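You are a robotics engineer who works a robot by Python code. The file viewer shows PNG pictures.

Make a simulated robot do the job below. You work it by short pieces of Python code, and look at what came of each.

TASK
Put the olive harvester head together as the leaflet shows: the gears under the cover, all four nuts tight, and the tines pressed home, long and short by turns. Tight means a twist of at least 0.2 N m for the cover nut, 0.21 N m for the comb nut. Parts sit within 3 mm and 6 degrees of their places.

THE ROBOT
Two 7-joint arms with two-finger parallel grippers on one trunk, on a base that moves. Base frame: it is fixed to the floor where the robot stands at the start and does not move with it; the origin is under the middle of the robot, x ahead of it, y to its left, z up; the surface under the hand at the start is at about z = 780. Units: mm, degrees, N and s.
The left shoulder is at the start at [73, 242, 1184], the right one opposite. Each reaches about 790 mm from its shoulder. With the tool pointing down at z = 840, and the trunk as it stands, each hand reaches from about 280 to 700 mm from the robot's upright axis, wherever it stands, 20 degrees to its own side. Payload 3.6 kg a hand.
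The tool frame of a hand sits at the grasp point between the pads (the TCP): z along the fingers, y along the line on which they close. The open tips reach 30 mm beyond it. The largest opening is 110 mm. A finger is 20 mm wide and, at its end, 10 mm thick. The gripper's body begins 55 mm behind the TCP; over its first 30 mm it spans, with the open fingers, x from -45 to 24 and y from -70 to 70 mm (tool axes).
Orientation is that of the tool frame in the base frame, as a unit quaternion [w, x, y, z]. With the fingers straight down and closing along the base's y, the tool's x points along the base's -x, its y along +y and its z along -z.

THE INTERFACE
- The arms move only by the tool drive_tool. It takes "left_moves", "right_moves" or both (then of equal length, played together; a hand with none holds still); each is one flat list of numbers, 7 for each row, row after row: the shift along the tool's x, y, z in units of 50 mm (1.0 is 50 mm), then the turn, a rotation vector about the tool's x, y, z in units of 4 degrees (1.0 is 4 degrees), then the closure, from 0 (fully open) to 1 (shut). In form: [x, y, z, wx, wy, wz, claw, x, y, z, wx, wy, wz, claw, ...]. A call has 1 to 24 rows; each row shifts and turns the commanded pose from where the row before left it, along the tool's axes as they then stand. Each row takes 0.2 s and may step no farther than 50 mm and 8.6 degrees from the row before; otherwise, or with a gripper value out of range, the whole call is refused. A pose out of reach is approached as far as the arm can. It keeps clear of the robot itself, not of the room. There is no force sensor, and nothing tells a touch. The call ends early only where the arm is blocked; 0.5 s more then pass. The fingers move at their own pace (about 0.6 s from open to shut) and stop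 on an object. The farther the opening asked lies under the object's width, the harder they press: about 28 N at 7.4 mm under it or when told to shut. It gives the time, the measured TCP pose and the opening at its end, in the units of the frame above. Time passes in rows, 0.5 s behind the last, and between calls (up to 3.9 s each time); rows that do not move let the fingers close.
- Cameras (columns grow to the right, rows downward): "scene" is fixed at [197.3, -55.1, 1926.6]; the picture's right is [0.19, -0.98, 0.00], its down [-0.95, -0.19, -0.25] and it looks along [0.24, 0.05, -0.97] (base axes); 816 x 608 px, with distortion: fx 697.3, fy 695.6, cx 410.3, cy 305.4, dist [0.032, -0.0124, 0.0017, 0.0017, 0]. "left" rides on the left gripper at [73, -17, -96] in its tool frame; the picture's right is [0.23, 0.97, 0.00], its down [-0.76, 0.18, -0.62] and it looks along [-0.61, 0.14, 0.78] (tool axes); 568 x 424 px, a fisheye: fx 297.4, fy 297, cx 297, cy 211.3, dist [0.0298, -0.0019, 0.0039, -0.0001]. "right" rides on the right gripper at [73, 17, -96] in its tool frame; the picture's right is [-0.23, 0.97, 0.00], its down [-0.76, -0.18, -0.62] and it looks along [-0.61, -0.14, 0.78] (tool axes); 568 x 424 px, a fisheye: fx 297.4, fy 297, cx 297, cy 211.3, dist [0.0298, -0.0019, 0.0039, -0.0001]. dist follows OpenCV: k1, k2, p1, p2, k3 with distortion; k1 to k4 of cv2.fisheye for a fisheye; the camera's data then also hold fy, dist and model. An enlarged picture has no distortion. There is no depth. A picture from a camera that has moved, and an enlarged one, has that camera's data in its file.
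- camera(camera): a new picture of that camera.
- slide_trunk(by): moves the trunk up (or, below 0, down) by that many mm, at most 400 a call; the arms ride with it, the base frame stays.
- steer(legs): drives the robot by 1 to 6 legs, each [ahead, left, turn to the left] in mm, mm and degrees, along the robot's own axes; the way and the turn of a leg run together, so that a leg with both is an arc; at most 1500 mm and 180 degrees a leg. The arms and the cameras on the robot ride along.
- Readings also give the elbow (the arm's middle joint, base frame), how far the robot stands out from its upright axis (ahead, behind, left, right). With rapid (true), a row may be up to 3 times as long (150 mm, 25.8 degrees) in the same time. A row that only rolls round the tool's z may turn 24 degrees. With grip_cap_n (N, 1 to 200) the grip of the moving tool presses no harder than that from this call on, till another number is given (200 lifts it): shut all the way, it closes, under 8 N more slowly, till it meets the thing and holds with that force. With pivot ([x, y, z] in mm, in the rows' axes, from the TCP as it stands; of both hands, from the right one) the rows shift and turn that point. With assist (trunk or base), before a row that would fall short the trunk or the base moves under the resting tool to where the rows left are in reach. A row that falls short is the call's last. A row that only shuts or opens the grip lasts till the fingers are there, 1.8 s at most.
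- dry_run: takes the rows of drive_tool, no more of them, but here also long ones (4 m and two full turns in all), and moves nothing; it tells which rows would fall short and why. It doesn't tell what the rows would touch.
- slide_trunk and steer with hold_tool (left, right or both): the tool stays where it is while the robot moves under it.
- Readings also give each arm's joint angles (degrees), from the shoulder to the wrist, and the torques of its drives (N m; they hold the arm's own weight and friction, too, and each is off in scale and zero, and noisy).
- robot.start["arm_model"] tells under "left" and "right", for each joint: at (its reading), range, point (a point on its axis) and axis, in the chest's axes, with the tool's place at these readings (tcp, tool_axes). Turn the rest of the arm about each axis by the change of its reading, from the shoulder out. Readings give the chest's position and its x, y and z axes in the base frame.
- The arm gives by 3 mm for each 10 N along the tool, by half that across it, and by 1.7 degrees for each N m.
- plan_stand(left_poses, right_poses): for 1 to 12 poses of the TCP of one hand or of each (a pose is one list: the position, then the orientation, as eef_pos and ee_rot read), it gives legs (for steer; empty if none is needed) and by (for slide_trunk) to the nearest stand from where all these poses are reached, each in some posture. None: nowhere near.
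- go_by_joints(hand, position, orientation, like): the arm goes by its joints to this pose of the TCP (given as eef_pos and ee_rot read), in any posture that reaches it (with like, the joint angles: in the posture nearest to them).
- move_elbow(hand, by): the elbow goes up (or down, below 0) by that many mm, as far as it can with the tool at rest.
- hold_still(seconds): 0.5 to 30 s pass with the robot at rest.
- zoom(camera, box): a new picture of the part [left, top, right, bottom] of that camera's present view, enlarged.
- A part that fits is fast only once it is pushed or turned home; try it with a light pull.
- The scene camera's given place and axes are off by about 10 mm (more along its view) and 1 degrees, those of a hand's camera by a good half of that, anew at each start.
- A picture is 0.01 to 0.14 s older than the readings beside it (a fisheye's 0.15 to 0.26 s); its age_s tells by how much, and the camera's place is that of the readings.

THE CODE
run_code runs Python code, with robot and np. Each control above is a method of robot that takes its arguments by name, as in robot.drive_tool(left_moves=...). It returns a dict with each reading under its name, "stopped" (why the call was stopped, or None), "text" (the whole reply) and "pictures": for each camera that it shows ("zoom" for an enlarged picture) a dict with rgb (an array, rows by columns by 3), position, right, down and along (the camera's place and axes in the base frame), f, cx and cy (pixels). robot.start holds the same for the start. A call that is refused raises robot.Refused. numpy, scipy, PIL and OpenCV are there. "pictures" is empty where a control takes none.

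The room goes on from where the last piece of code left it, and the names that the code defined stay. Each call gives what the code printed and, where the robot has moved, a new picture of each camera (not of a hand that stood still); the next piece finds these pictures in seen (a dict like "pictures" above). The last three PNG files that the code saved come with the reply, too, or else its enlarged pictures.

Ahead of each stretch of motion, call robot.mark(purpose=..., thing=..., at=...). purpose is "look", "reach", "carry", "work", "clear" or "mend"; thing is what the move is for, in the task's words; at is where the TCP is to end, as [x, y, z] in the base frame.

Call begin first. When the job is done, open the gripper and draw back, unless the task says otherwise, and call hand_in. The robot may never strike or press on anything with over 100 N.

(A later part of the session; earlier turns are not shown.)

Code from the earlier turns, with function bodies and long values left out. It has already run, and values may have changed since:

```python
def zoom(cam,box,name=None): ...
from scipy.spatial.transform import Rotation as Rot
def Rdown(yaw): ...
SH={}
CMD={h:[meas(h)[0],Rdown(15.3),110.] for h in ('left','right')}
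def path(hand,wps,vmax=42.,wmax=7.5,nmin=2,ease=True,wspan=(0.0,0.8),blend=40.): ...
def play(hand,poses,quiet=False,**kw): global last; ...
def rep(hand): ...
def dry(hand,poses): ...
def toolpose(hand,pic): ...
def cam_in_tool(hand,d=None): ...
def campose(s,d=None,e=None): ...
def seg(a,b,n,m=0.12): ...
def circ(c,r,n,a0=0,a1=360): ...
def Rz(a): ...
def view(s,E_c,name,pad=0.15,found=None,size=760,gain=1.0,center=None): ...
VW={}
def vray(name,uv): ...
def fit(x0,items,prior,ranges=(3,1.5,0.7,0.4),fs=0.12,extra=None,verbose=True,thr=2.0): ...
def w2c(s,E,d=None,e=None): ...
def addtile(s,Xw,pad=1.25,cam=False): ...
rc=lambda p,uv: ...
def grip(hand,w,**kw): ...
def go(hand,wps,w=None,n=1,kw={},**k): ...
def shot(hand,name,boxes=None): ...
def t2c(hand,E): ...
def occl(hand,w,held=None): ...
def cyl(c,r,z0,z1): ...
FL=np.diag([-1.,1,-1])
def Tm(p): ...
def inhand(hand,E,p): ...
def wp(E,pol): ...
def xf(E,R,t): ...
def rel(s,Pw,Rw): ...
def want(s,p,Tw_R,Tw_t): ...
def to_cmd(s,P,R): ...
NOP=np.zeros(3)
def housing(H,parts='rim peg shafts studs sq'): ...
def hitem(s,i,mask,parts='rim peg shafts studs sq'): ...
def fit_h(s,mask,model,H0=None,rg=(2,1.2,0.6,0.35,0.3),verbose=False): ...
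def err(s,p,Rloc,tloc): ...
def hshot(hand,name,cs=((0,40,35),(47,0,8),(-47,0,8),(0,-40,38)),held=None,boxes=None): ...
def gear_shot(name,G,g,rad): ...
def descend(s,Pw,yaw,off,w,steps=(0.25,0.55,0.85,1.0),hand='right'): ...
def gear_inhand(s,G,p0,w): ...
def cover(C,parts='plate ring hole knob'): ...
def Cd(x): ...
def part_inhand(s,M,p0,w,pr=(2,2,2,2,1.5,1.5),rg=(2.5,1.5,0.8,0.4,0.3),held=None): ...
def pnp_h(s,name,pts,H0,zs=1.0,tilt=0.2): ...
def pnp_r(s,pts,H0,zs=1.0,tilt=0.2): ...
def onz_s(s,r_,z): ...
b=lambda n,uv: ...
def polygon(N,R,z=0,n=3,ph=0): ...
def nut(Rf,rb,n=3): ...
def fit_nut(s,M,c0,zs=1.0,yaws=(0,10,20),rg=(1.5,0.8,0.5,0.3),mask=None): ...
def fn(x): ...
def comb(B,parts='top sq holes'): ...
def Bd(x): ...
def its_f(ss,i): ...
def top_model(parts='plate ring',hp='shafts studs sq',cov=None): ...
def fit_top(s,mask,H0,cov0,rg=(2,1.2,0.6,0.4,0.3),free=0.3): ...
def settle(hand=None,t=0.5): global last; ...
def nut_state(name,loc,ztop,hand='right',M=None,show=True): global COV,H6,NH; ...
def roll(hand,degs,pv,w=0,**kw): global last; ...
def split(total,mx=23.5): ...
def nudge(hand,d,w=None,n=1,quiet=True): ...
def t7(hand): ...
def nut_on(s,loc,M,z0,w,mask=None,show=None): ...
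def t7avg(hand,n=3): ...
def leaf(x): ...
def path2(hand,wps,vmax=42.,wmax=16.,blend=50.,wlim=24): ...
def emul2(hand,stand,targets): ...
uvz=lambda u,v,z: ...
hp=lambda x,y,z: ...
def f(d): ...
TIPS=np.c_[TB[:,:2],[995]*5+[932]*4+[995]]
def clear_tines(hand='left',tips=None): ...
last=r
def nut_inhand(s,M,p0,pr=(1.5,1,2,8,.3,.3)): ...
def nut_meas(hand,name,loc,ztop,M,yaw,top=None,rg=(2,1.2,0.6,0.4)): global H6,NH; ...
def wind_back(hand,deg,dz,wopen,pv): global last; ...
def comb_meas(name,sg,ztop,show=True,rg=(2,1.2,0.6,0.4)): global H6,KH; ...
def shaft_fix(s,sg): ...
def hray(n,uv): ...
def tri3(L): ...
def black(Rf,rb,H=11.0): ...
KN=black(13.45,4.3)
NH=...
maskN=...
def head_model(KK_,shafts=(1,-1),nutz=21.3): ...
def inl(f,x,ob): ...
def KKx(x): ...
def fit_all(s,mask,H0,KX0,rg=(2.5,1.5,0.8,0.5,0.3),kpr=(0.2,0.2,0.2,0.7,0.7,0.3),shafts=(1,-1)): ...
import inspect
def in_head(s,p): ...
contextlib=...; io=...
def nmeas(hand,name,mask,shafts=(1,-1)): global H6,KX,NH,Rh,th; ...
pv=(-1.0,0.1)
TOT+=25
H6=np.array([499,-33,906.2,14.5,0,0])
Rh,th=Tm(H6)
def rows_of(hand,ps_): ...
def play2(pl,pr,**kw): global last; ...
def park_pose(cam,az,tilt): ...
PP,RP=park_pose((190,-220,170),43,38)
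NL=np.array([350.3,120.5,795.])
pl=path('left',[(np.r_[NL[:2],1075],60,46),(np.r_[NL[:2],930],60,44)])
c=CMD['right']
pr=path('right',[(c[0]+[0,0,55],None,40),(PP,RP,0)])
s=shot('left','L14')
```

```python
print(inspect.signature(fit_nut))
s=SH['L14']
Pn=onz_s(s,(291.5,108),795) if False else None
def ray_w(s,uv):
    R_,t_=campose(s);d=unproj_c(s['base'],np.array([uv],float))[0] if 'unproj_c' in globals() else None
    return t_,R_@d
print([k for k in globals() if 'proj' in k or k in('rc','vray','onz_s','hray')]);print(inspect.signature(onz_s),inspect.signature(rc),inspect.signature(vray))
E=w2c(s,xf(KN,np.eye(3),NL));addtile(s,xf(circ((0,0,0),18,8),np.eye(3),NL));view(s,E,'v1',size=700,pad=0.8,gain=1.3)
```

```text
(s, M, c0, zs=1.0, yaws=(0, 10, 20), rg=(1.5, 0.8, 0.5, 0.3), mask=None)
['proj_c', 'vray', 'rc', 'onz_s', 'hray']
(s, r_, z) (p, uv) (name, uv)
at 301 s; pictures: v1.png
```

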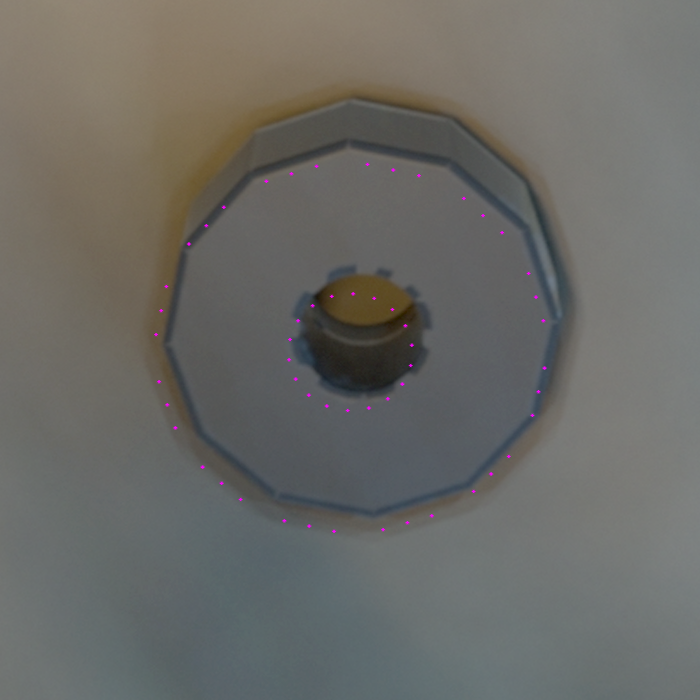

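```python
r_=fit_nut(s,KN,NL+[-0.3,-1.2,0],zs=0.7);print(r_)
x=r_ if np.ndim(r_[0])==0 else r_[0]
cP,cR=to_cmd(s,np.r_[x[:2],848],Rdown(60).as_matrix());print(cP)
cP[2]=848
go('left',[(cP,60,44)]);settle();clear_tines()
s=shot('left','L15');addtile(s,xf(circ((0,0,0),18,8),np.eye(3),NL))
r_=fit_nut(s,KN,np.r_[x[:2],795],zs=1.5);print(r_)
x=r_ if np.ndim(r_[0])==0 else r_[0]
view(s,w2c(s,xf(KN,*Tm(np.r_[x,0,0,0][:6]))),'v1',size=600,pad=0.8,gain=1.3)
```

```text
nut 50 / 54 [349.15 119.37 795.01  30.83] [0.09 0.18 0.54 2.  ]
[349.15 119.37 795.01  30.83]
[350.17 118.32 848.76]
left t 302.0 P [349.2 119.7 848.4] yaw 59.8 dP [-0.97  1.38  0.4 ] dR [ 0.26  0.02 -0.16] w 44.5 J [98.7, 57.0, -125.0, 133.6, 86.2, -77.5, 148.9] T [7.73, 0.92, 3.6, 2.63, -0.04, 0.12, -0.14] ch [150.5, -182.6, 1187.0]
elbow [ 222.2  345.7 1167.7] wrist [ 349.16  119.08 1038.9 ] forearm axis to tips 82.34536462274124 9
nut 50 / 54 [347.56 119.08 795.36   0.94] [0.09 0.22 0.41 1.62]
[347.56 119.08 795.36   0.94]
at 303 s; pictures: scene, left, v1.png
```

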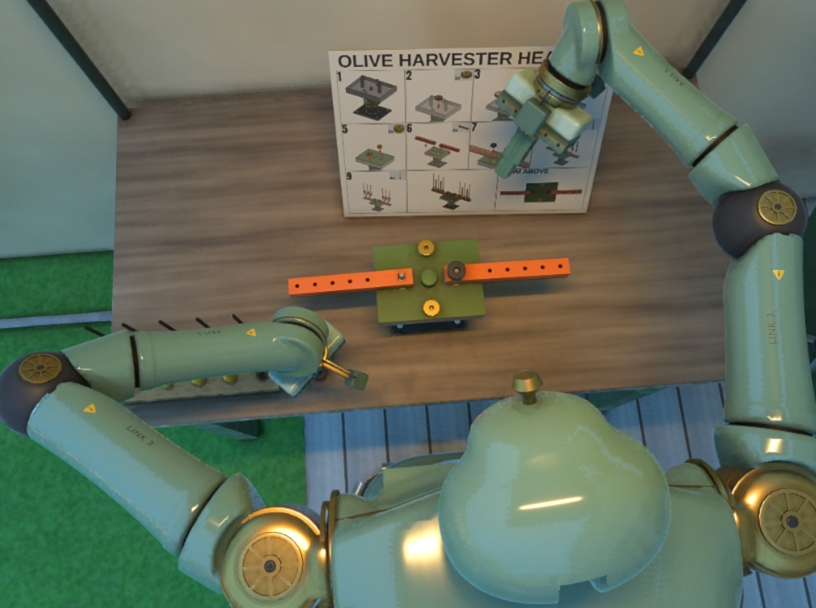

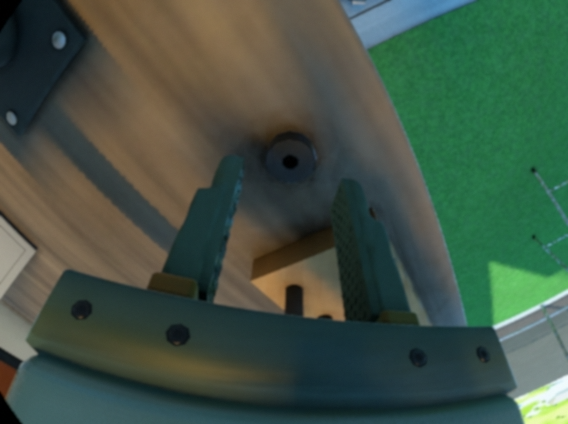

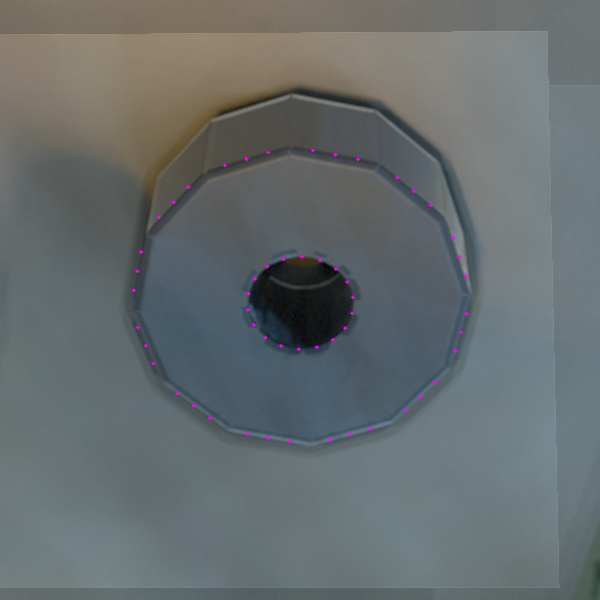

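```python
ps_=descend(s,np.r_[x[:2],795.2],60,(0,0,20.3),40,hand='left');print(ps_[-1][0])
play('left',ps_+[ps_[-1]],quiet=True);grip('left',0,grip_cap_n=200);clear_tines()
settle()
s=shot('left','L16');addtile(s,t2c('left',circ((0,0,20.5),16,8)),cam=True)
NH=nut_inhand(s,KN,np.array([0,0,20.3,0,0,0]));view(s,inhand('left',KN,NH),'v1',size=600,pad=0.8,gain=1.3)
```

```text
[350.18 117.89 816.58]
left t 304.2 P [348.5 117.8 816.2] yaw 59.8 dP [-1.68 -0.09 -0.38] dR [ 0.3  -0.02 -0.08] w 24.8 J [93.4, 55.1, -125.2, 130.0, 80.7, -74.4, 148.7] T [6.77, 0.1, 3.07, 3.07, -0.12, 0.14, -0.09] ch [150.5, -182.6, 1187.0]
elbow [ 230.   339.4 1151. ] wrist [ 348.88  117.14 1006.2 ] forearm axis to tips 59.5811833900675 9
nut in hand [-1.   -0.32 20.34  2.04  0.04 -0.06] score 34/43
at 305 s; pictures: scene, left, v1.png
```

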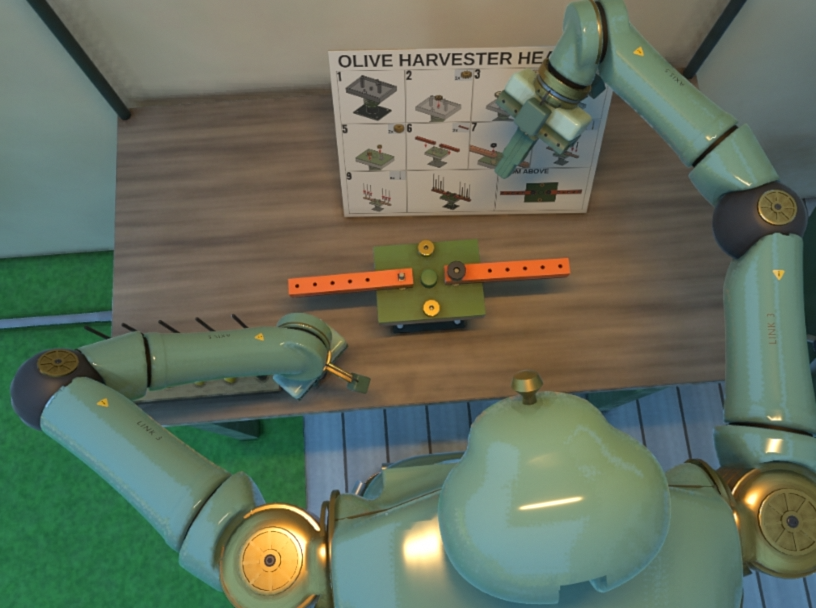

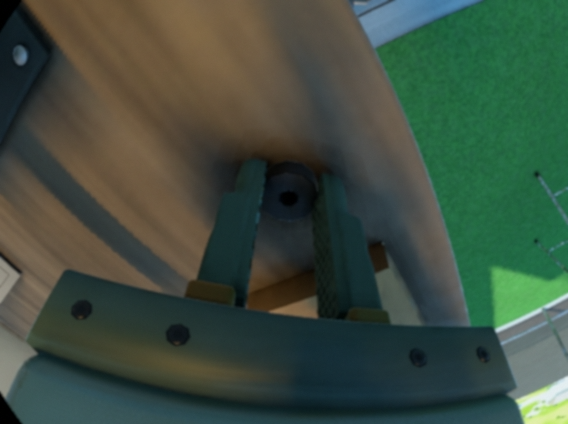

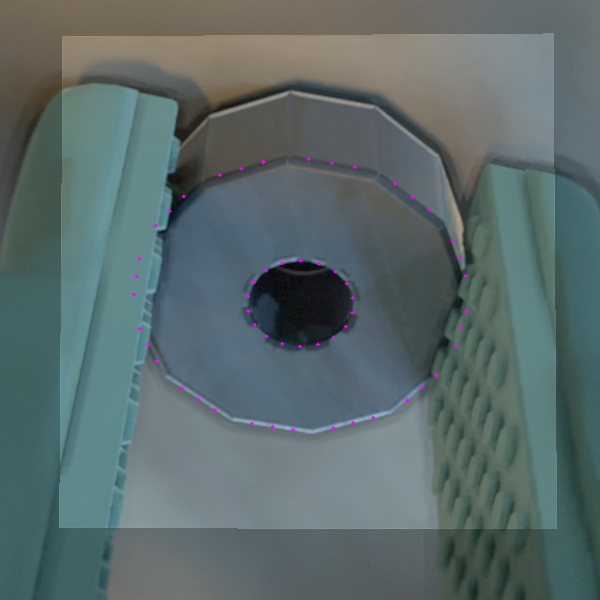

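```python
sR=shot('right','R79',boxes=[[200,60,350,210],[330,20,480,170],[400,0,520,120]])
HY=[194,168,142,116,90,40,-90,-116,-142,-168,-194]
for w in (0,30,45,60,75,90,110):
    m=occl('right',w);out=[]
    for y in HY:
        E=w2c(sR,xf(np.array([[dx,y+dy,32+z,0,0,1.] for z in (0,10,25,40) for dx,dy in ((0,0),(6,-6),(-6,6),(6,6),(-6,-6))]),Rh,th));out.append(int(m(E).sum()))
    print(w,out)
Rt=Rdown(80).as_matrix();Pt=hp(0,40,65.5)-Rt@NH[:3];print(Pt)
c=CMD['left'];pl=path('left',[(np.r_[c[0][:2],1000],None,None),(np.r_[Pt[:2],1000],80,None),(Pt+[1,-1,0],None,None)],blend=50);print(len(pl));print(dry('left',pl))
print(dry('left',pl+[(Pt,Rdown(80-a),0) for a in (60,120,180,240,300,315)]))
```

```text
0 [0, 0, 0, 0, 0, 0, 20, 20, 20, 20, 20]
30 [0, 0, 3, 15, 20, 20, 20, 20, 20, 20, 20]
45 [6, 14, 19, 20, 20, 20, 20, 20, 20, 20, 20]
60 [20, 20, 20, 20, 20, 20, 18, 20, 20, 20, 20]
75 [20, 20, 20, 20, 20, 20, 12, 20, 20, 20, 20]
90 [20, 20, 20, 20, 20, 20, 13, 18, 20, 20, 20]
110 [20, 20, 20, 20, 20, 20, 20, 15, 20, 20, 20]
[488.5    4.8  992.04]
11
every row is in reach
every row is in reach
at 305 s; pictures: scene, 1555_zoom.png, 1556_zoom.png, 1557_zoom.png
```

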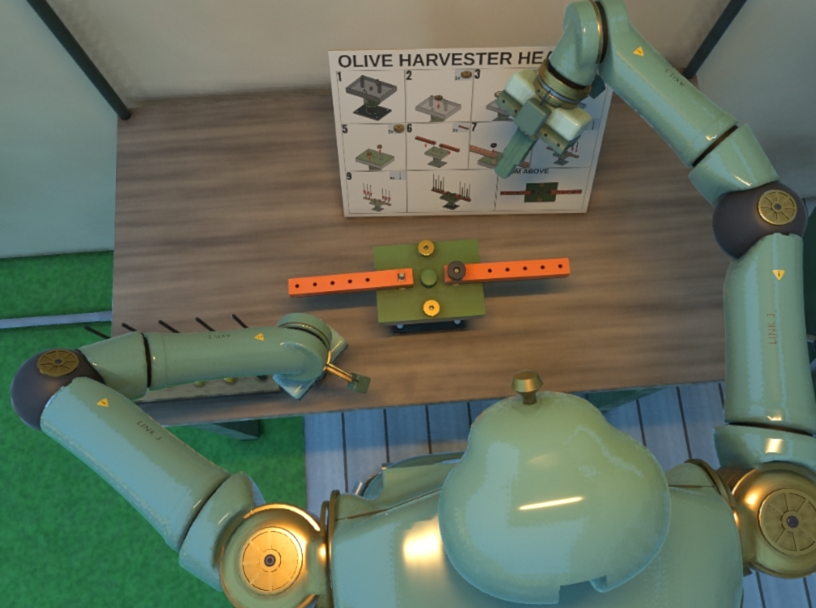

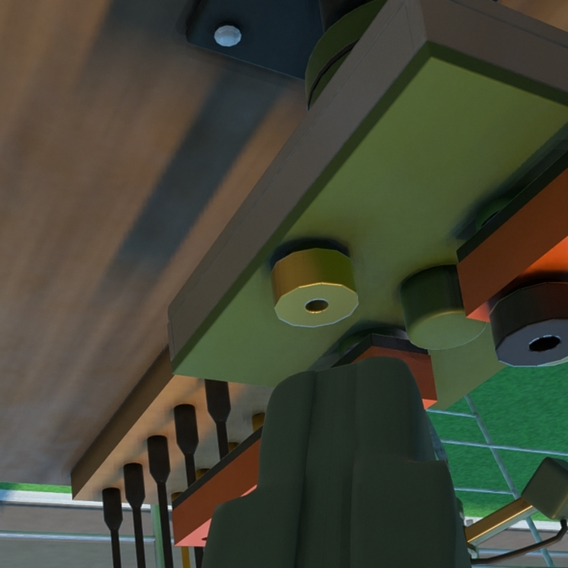

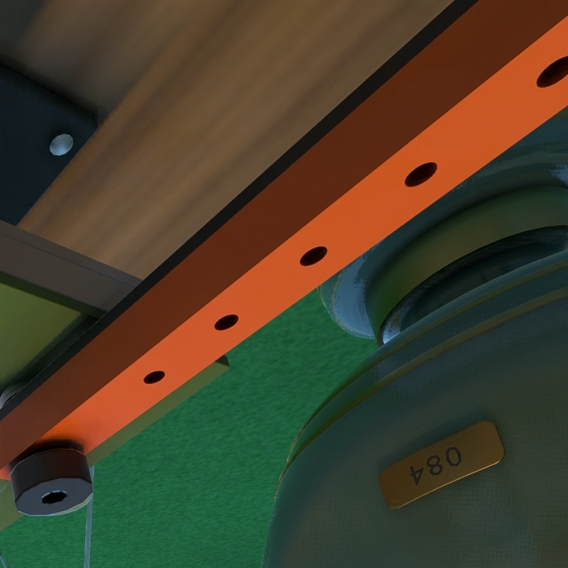

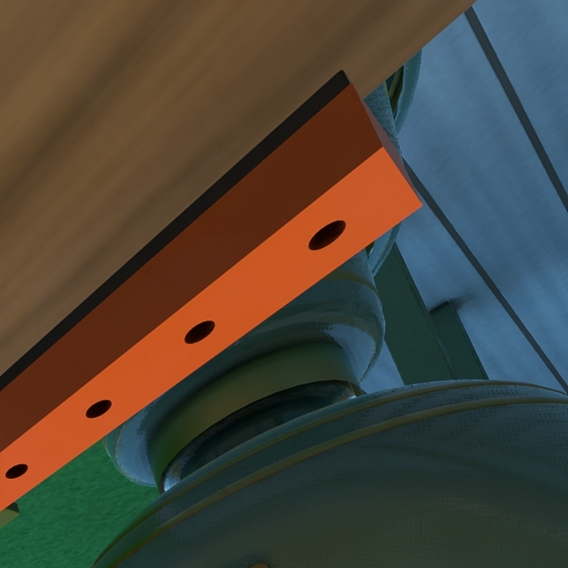

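```python
robot.mark(purpose='carry',thing='left comb nut',at=[float(v) for v in Pt])
play2(pl,[(PP,RP,58)]*len(pl));settle()
maskL=occl('left',26.5,held=cyl((-1,0),15,19.5,37)) if False else None
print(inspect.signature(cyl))
```

```text
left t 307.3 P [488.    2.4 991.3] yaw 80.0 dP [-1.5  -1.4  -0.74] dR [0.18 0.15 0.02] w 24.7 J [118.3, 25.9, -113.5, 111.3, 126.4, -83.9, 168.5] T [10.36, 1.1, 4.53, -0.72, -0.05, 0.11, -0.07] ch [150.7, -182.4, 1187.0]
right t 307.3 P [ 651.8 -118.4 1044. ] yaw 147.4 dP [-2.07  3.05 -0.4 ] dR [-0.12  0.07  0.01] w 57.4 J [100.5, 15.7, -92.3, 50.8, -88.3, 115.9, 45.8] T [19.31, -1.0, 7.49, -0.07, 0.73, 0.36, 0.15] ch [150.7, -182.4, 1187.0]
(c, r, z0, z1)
at 308 s; pictures: scene, right, left
```

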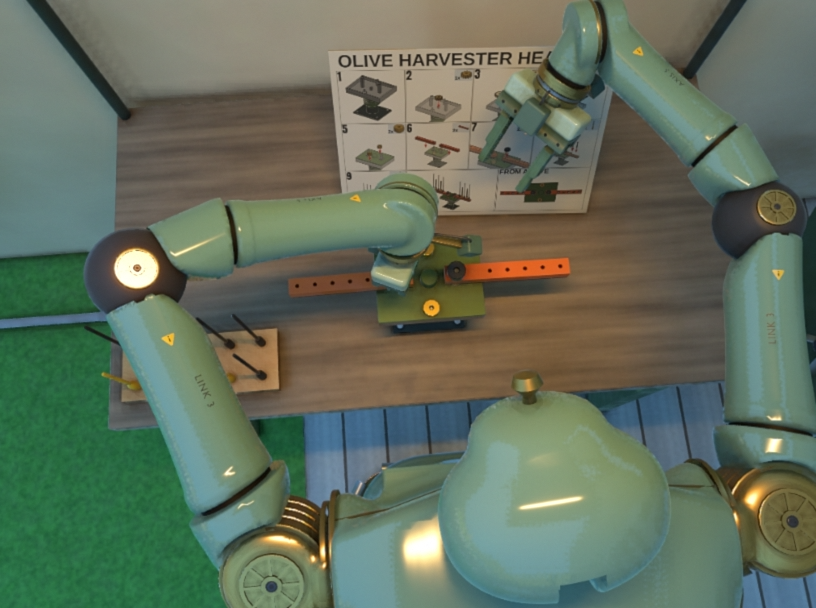

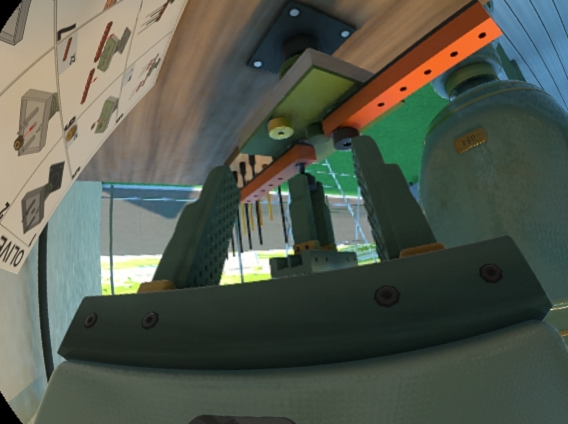

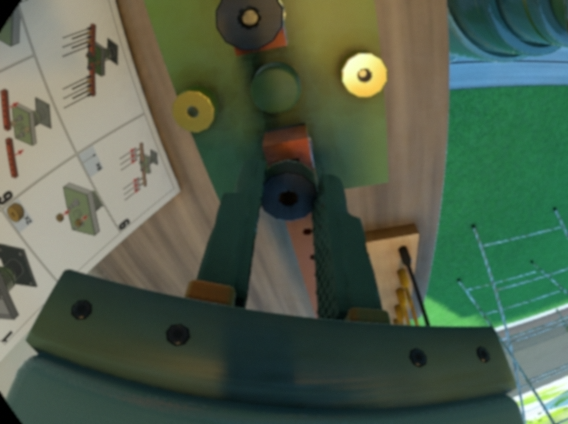

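```python
maskL=occl('left',26.5,held=cyl((-1,0),15.5,19.5,37))
print(maskN.__closure__ and [c.cell_contents for c in maskN.__closure__])
KX=np.array([0.1,0.2,32.4,0.4,-1.0,-0.15, 0.42,-0.3,32.3,-0.5,0.5,-0.08])
s,q=nmeas('left','L17',maskL,shafts=(-1,))
view(s,np.vstack([s['E'],inhand('left',KN,NH)]),'v1',size=1000,found=s['obs'][1],center=np.r_[inhand('left',KN,NH)[:,:3].mean(0)+[0,-25,0],0.7])
zoom('right',[275,140,335,200],'z1')
```

```text
['right', <function cyl.<locals>.<lambda> at 0x7ff8f22542c0>, 24]
nut in hand [-1.82 -0.19 21.69 30.84 -0.02  0.02] score 32/44
L17 head [497.68 -31.93 904.88  14.68  -0.03   0.07] sd [0.04 0.06 0.11] inl 115/143 
   combs [ 0.07  0.4  32.5   0.14 -1.53 -0.19  0.33 -0.04 32.32 -0.58  0.59 -0.08]
cmd [489.5    3.8  992.04] nut top in head [ 0.38 37.62 64.5 ] [ 0.22 -0.17 65.23]
at 308 s; pictures: v1.png, z1.png
```

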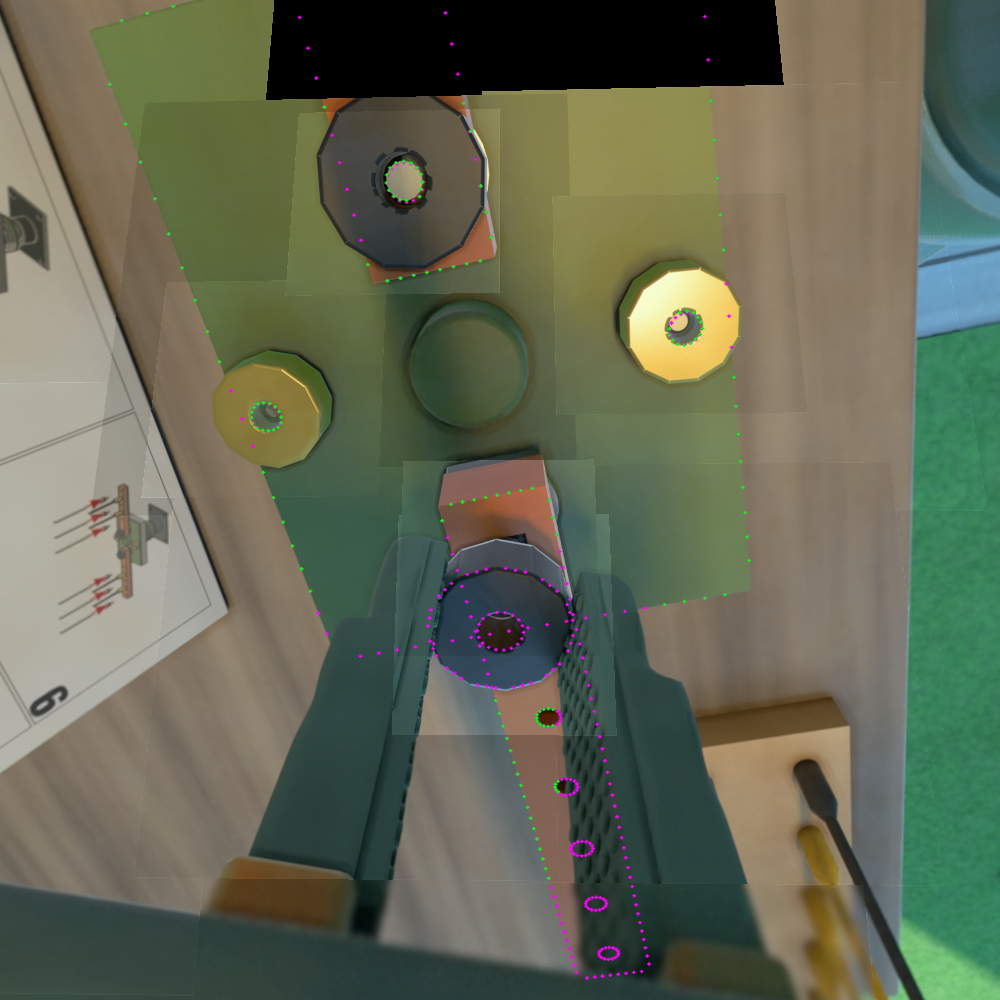

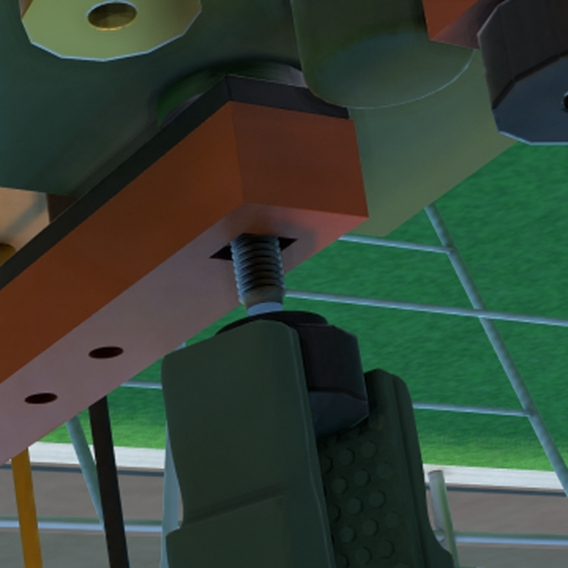

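```python
def rshot(name,extra=()):
    s=shot('right',name,boxes=[[215,60,345,190],[320,30,450,160],[400,0,520,120],[235,140,315,220]])
    for E in extra: addtile(s,E)
    return s
mR=occl('right',60)
sR=rshot('R80',[xf(circ((0,40,50),22,8),Rh,th)])
HR=H6.copy()
with contextlib.redirect_stdout(io.StringIO()): HR,_=fit_all(sR,mR,HR,KX,shafts=(),rg=(6,4,2.5,1.5))
HR,kx=fit_all(sR,mR,HR,KX,shafts=())
view(sR,sR['E'],'v1',size=1100,found=sR['obs'][1],pad=0.05)
ph=np.r_[q,80+30.84-14.68,0,0]
def nutm(ph):
    a=np.radians(ph[3]+np.arange(12)*30);V=np.c_[14*np.cos(a),14*np.sin(a),0*a]
    return np.vstack([seg(V[i]+ph[:3]+[0,0,z],V[(i+1)%12]+ph[:3]+[0,0,z],4) for i in range(12) for z in (0,-11)]+[circ(ph[:3]+[0,0,-16],10,40),circ((0,40,43.4),3.04,16),circ((0,40,40),4,16)])
view(sR,w2c(sR,xf(nutm(ph),*Tm(HR))),'v2',size=900,gain=1.5,pad=0.4)
```

```text
R80 head [497.73 -34.07 907.3   14.63  -0.03   0.33] sd [0.27 0.23 0.18] inl 271/314 
   combs [ 0.02  0.26 32.61 -0.04 -1.99 -0.24  0.49 -0.25 32.27 -0.72 -0.1  -0.01]
at 308 s; pictures: v1.png, v2.png
```

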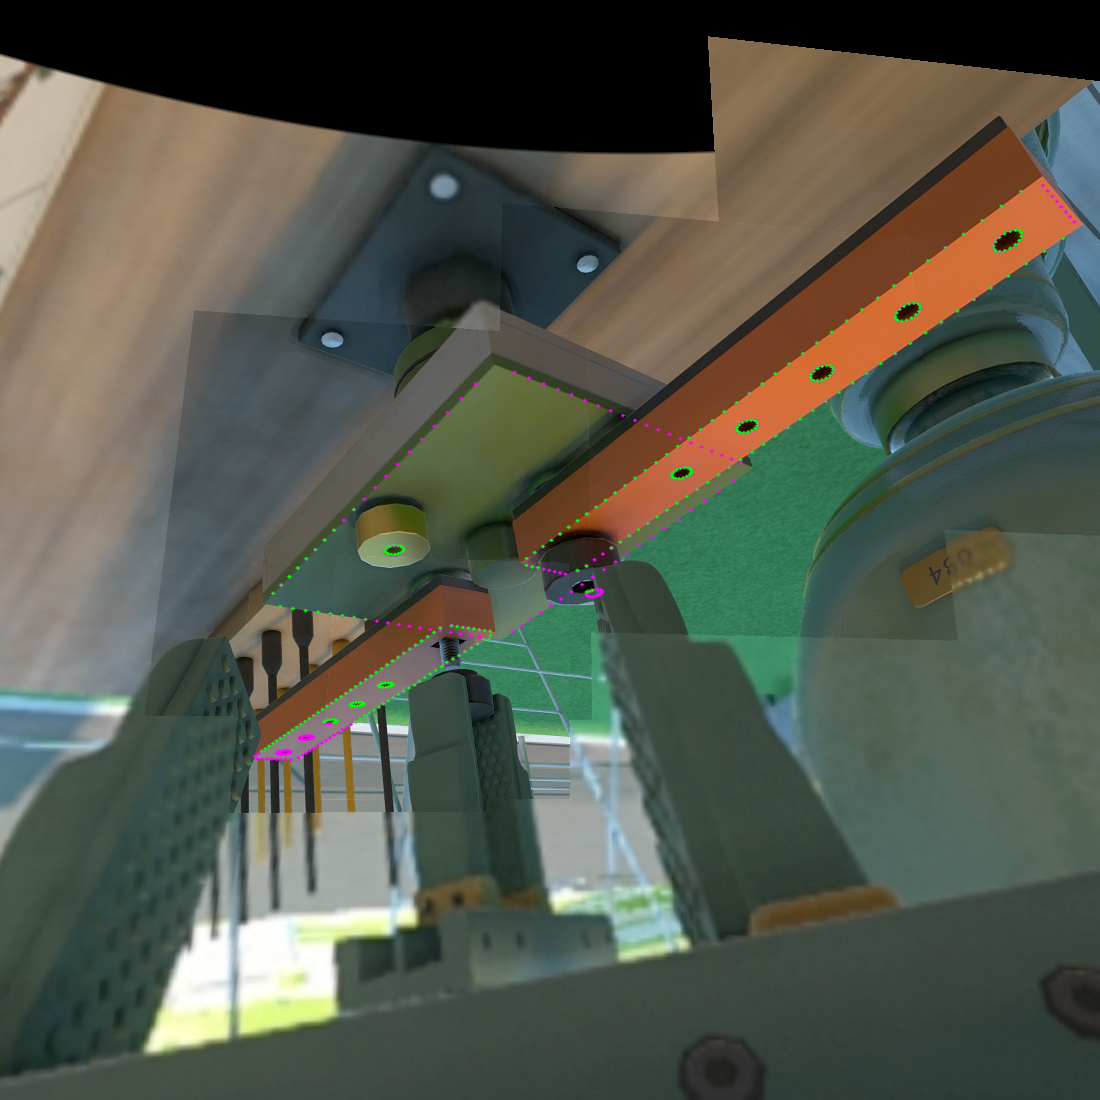

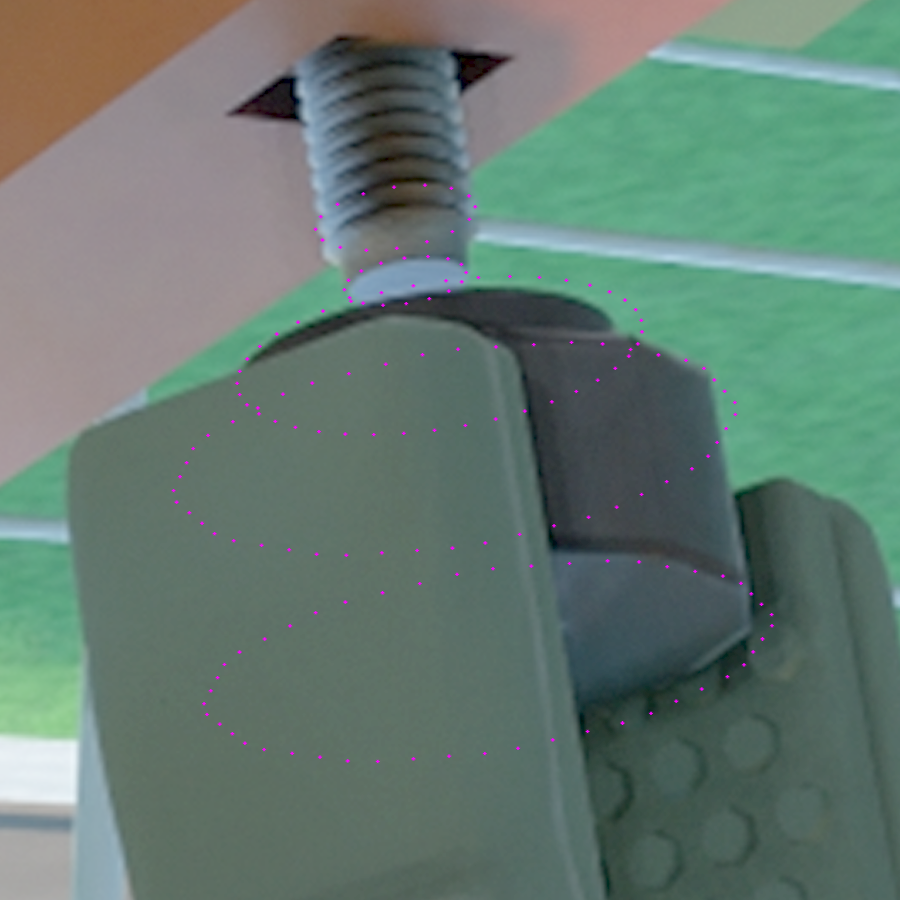

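```python
sL=SH['L17'];HL=sL['H']
vw=VW['v2']
def inview(E,vw=vw):
    X=E[:,:3]@vw['Rv'].T;return X[:,:2]/X[:,2:]*vw['f']+vw['c']
def nut_side(x):
    a=np.radians(x[3]+np.arange(12)*30);V=np.c_[14*x[6]*np.cos(a),14*x[6]*np.sin(a),0*a]+x[:3]
    return wp(np.vstack([seg(V[i]+[0,0,z],V[(i+1)%12]+[0,0,z],5) for i in range(12) for z in (-0.1,x[7])]+[circ(x[:3]+[0,0,x[5]],x[4],90)]),NOP)
x0=np.r_[0.5,38.4,63.6,0,9.7,-16,1,-11]
Pl,Rl=toolpose('left',sL['base']);yw=np.degrees(np.arctan2(*( (Tm(HL)[0].T@Rl@FL@Rz(NH[3]))[:2,0][::-1])));print(yw);x0[3]=yw
E0=nut_side(x0);uv=inview(w2c(sR,xf(E0,*Tm(HR))));n1=len(E0)-90
cam=Tm(HR)[0].T@(campose(sR)[1]-Tm(HR)[1]);rad=E0[:,:2]-x0[:2];front=(rad@(cam[:2]-x0[:2]))>0
keep=np.r_[(uv[:n1,0]>575)&((E0[:n1,2]>60)|front[:n1]),front[n1:]&(uv[n1:,0]>265)&(uv[n1:,0]<600)]
KNs=lambda k:np.c_[KN[:,:3]*k,KN[:,3:]]
fR=lambda x:w2c(sR,xf(nut_side(x)[keep],*Tm(HR)))
fL=lambda x:w2c(sL,xf(xf(KNs(x[6]),Rz(x[3]),x[:3]),*Tm(HL)))
x,sd,obs=fit(x0,[(sR,fR),(sL,fL,occl('left',26.2))],[1,1,1,5,0.5,0.5,0.01,0.5],ranges=(1.0,0.7,0.5,0.35));print(x,sd)
view(sR,fR(x),'v3',size=800,gain=1.5,pad=0.4,found=obs[0][1]);view(sL,fL(x),'v4',size=600,gain=1.5,pad=0.4,found=obs[1][1])
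```

```text
96.07572025351949
n [59, 43] med [0.08 0.07]
[  0.51  38.25  63.72  95.8    9.26 -15.25   1.01 -10.91] [0.06 0.12 0.15 1.91 0.39 0.23 0.   0.23]
at 308 s; pictures: v3.png, v4.png
```

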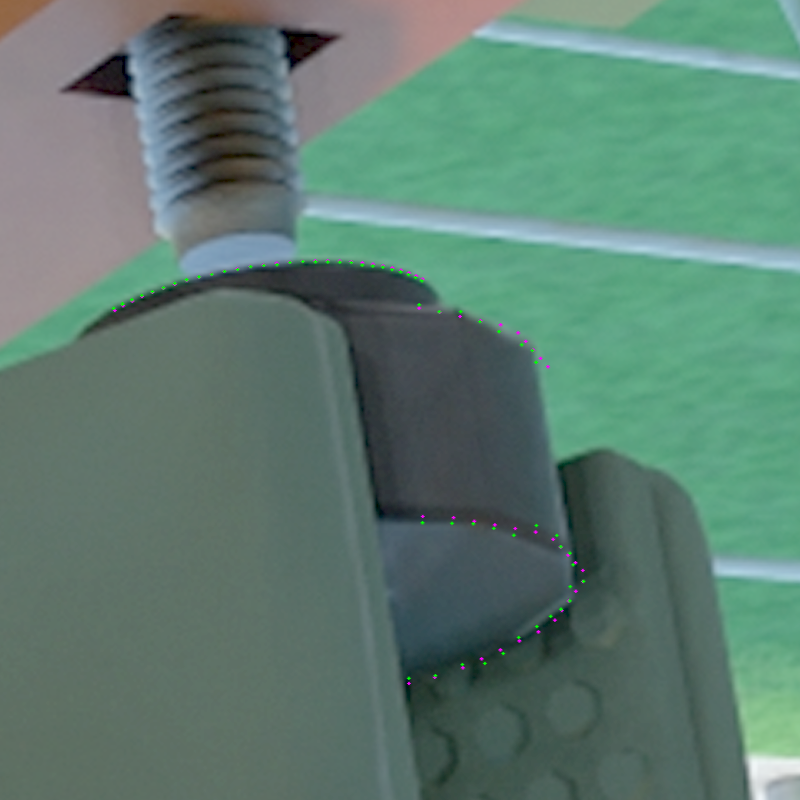

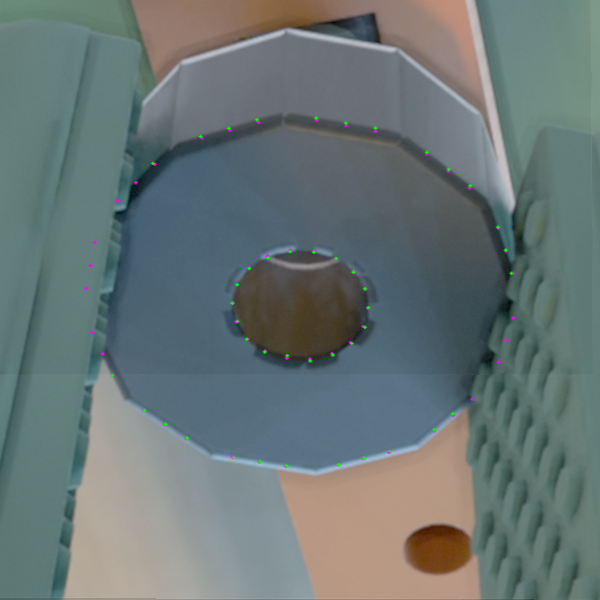

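```python
H6=np.array([499,-33,906.2,14.5,0,0]);Rh,th=Tm(H6)
d=Rh@np.array([-0.55,1.6,0]);c=CMD['left'];P0=c[0]+d;R_=c[1]
play('left',[(P0+[0,0,-z],R_,0) for z in (1.5,3,4.8,6.6)],quiet=True);settle('left')
KX=np.array([0.05,0.3,32.55,0.05,-1.8,-0.2, 0.45,-0.25,32.3,-0.68,0.1,-0.03])
s,q=nmeas('left','L18',maskL,shafts=(-1,))
zoom('right',[275,140,335,200],'z1')
```

```text
left t 309.5 P [486.    4.6 986.1] yaw 79.8 dP [-2.56 -0.61  0.66] dR [ 0.18  0.15 -0.23] w 24.7 J [117.6, 26.2, -113.9, 111.8, 125.1, -83.3, 168.6] T [10.33, 0.69, 4.4, -0.91, 0.06, -0.03, -0.07] ch [150.7, -182.7, 1187.0]
nut in hand [-1.86 -0.22 21.73  1.42 -0.01 -0.01] score 33/44
L18 head [497.8  -31.81 904.56  14.78  -0.05   0.13] sd [0.04 0.05 0.1 ] inl 122/145 
   combs [ 0.08  0.45 32.65  0.1  -1.79 -0.25  0.33  0.09 32.32 -0.68  0.22 -0.03]
cmd [488.56   5.21 985.44] nut top in head [-0.61 39.78 57.79] [ 0.07 -0.13 65.18]
at 310 s; pictures: scene, left, z1.png
```

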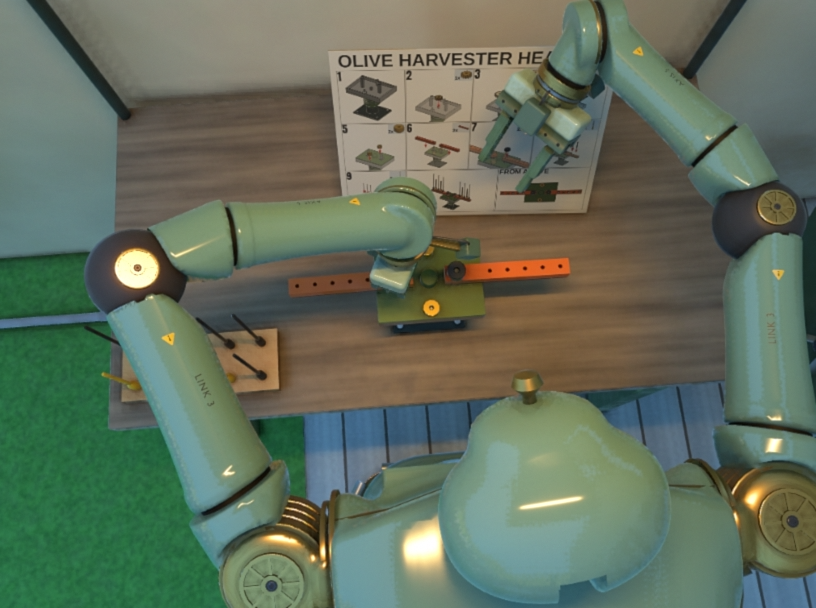

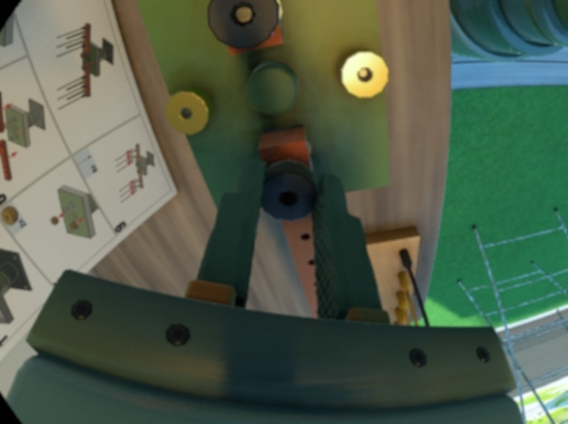

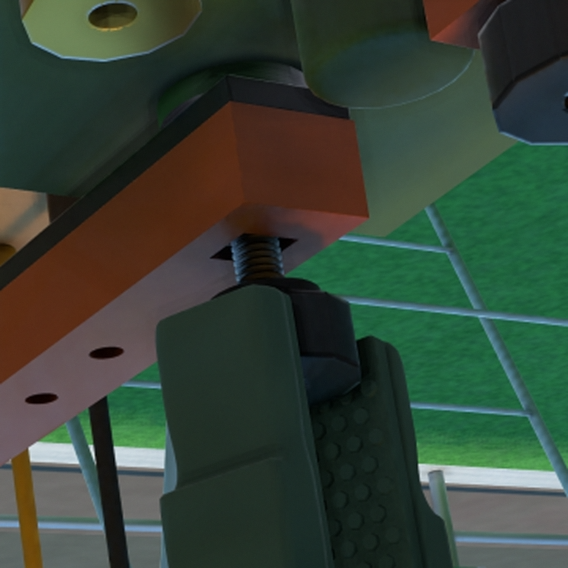

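```python
d=Rh@np.array([0.35,-0.1,0]);P0=CMD['left'][0]+d
play('left',[(P0+[0,0,-z],R_,0) for z in (2.5,4.7,6.4)],quiet=False)
robot.mark(purpose='work',thing='left comb nut',at=[float(v) for v in CMD['left'][0]])
pv=(-2.0,-0.1)
roll('left',split(315),pv);TOT=315;settle()
s,q=nmeas('left','L19',maskL,shafts=())
zoom('right',[275,140,335,200],'z1')
```

```text
left t 310.5 P [487.4   5.2 980.9] yaw 79.9 dP [-1.53 -0.01  1.86] dR [ 0.25  0.06 -0.14] w 24.4 J [117.0, 26.0, -114.1, 111.6, 124.2, -82.8, 168.6] T [8.08, -1.48, 3.17, -0.41, 0.08, 0.29, -0.07] ch [148.7, -183.1, 1186.9]
left t 314.1 P [489.    5.1 980.3] yaw 125.0 dP [-1.44 -0.36  1.26] dR [ 0.05  0.1  -0.03] w 24.3 J [75.2, 26.0, -65.4, 111.4, 129.9, -141.6, -117.0] T [9.8, -0.31, 3.68, 2.69, 0.15, 0.01, -0.08] ch [149.0, -183.0, 1186.5]
nut in hand [-1.26 -0.19 21.65  4.33  0.    0.  ] score 33/43
L19 head [497.53 -31.76 905.33  14.68  -0.07   0.14] sd [0.06 0.06 0.11] inl 106/125 
   combs [ 0.05  0.28 32.54  0.04 -1.84 -0.22  0.38 -0.07 32.31 -0.76  0.3  -0.02]
cmd [490.44   5.46 979.04] nut top in head [ 0.45 39.01 52.17] [ -0.08   0.04 110.26]
at 315 s; pictures: scene, left, z1.png
```

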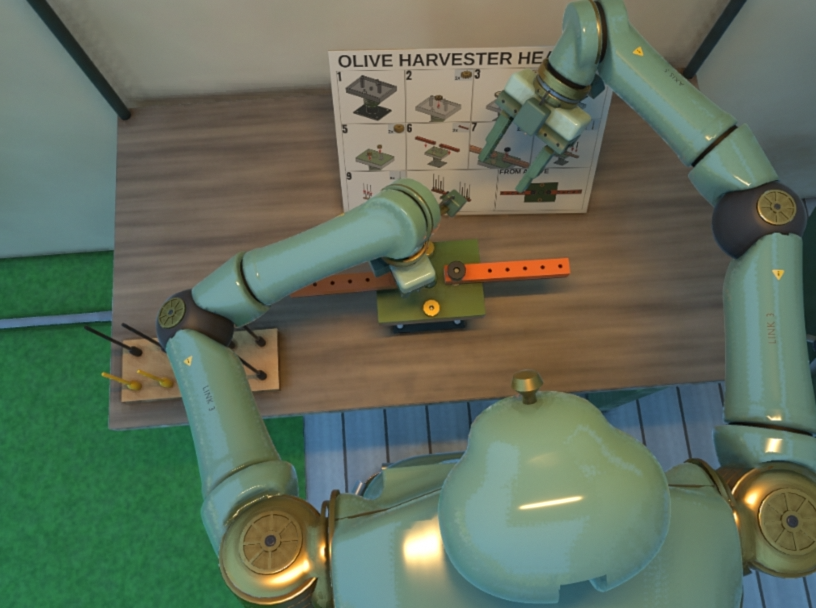

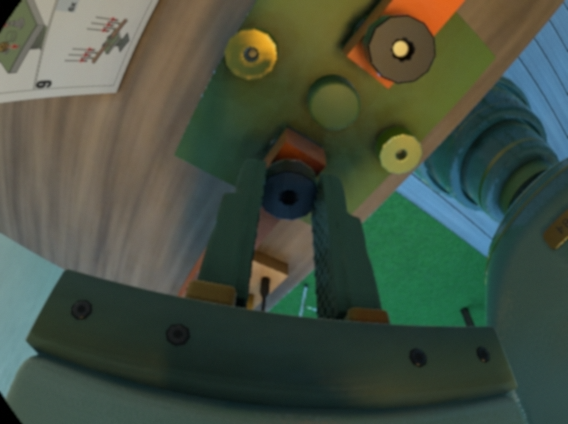

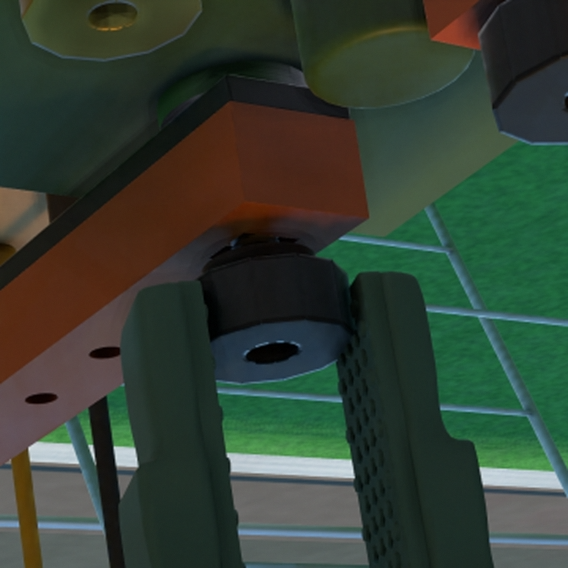

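```python
clear_tines();e=np.array(last['left_elbow']);print(np.linalg.norm(TIPS-e,axis=1))
ch=np.array(last['chest position']);A=np.array(last['chest axes']);print(robot.start['arm_model']['left'].keys() if isinstance(robot.start['arm_model']['left'],dict) else robot.start['arm_model']['left'])
print(robot.start['arm_model']['left'])
```

```text
elbow [ 336.2  236.5 1079.6] wrist [ 489.34    4.92 1170.3 ] forearm axis to tips 89.88453009097087 9
[197.86 155.65 118.53  95.48  95.96 231.05 195.26 166.94 150.98  89.88]
dict_keys(['at', 'range', 'point', 'axis', 'slides', 'tcp', 'tool_axes'])
{'at': [125.03, 38.87, -96.01, 87.34, 155.33, -126.99, 94.59], 'range': [[-66.0, 170.0], [-23.0, 147.0], [-147.0, 147.0], [2.0, 144.0], [-164.0, 164.0], [-164.0, 164.0], [-172.0, 172.0]], 'point': [[19.3, 173.6, 0.2], [19.3, 241.7, 0.2], [79.0, 300.4, 42.1], [234.8, 414.9, 147.7], [307.9, 365.6, 187.4], [425.3, 219.8, 244.9], [433.5, 219.8, 190.5]], 'axis': [[0.0, -1.0, 0.0], [-0.5745, 0.0, 0.8185], [-0.6373, -0.6275, -0.4473], [0.5176, 0.0815, -0.8517], [-0.5999, 0.7444, -0.2934], [-0.9279, 0.0686, 0.3665], [-0.1484, 0.0002, 0.9889]], 'slides': [False, False, False, False, False, False, False], 'tcp': [453.5, 219.8, 57.0], 'tool_axes': [[-0.9889, -0.0009, -0.1484], [-0.0008, 1.0, -0.0003], [0.1484, -0.0002, -0.9889]]}
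at 315 s; pictures: none, as the robot has not moved
```

```python
for k in range(2):
    nudge('left',[0,0,0],w=35);wind_back('left',315,0.0 if k==0 else -1.0,35,pv)
    if k==0: pv=(-1.3,-0.1)
    roll('left',split(315),pv);TOT+=315;clear_tines()
    if last['left_elbow'][2]<1068: break
settle()
s,q=nmeas('left','L20',maskL,shafts=());print(TOT)
zoom('right',[275,140,335,200],'z1')
```

```text
left t 319.4 P [488.1   4.8 978.7] yaw 80.2 dP [-0.83 -0.41 -0.34] dR [ 0.07 -0.09  0.18] w 24.1 J [119.4, 24.8, -117.9, 111.7, 124.0, -78.5, 166.8] T [9.82, 0.38, 4.41, -0.62, 0.3, -0.02, -0.11] ch [150.9, -183.1, 1188.3]
left t 322.8 P [489.    5.3 976.5] yaw 124.5 dP [-0.92 -0.05 -2.54] dR [ 0.1  -0.05 -0.54] w 24.1 J [75.9, 26.5, -66.6, 111.8, 129.0, -140.0, -118.0] T [10.97, 0.08, 5.72, 3.28, 0.15, -0.09, -0.06] ch [150.9, -183.3, 1185.3]
elbow [ 339.9  238.7 1081.6] wrist [ 488.82    4.96 1166.5 ] forearm axis to tips 93.00097848991632 9
left t 327.8 P [487.6   4.6 977.6] yaw 80.3 dP [-1.33 -0.61 -0.44] dR [ 0.06 -0.25  0.27] w 24.2 J [119.6, 24.9, -117.9, 111.9, 123.9, -78.2, 166.9] T [9.64, -0.14, 4.16, -0.98, 0.3, -0.05, -0.12] ch [150.2, -182.9, 1187.2]
left t 331.3 P [489.1   5.2 976.9] yaw 124.6 dP [-0.82 -0.15 -1.14] dR [ 0.26 -0.   -0.44] w 24.2 J [75.6, 26.4, -66.8, 111.5, 128.2, -139.6, -118.7] T [12.05, -0.9, 6.08, 1.98, -0.36, -0.49, -0.15] ch [149.7, -183.0, 1187.1]
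elbow [ 336.8  238.  1082.1] wrist [ 489.08    4.35 1166.9 ] forearm axis to tips 92.78576633221108 9
nut in hand [-0.53 -0.26 20.2   8.47 -0.04 -0.04] score 31/42
L20 head [497.06 -32.17 905.66  14.68  -0.16   0.12] sd [0.05 0.06 0.11] inl 100/119 
   combs [ 0.05  0.3  32.54  0.06 -1.81 -0.22  0.36 -0.06 32.32 -0.74  0.18 -0.02]
cmd [489.92   5.35 978.04] nut top in head [ 0.53 38.94 50.18] [ -0.14  -0.42 109.8 ]
945
at 332 s; pictures: scene, left, z1.png
```

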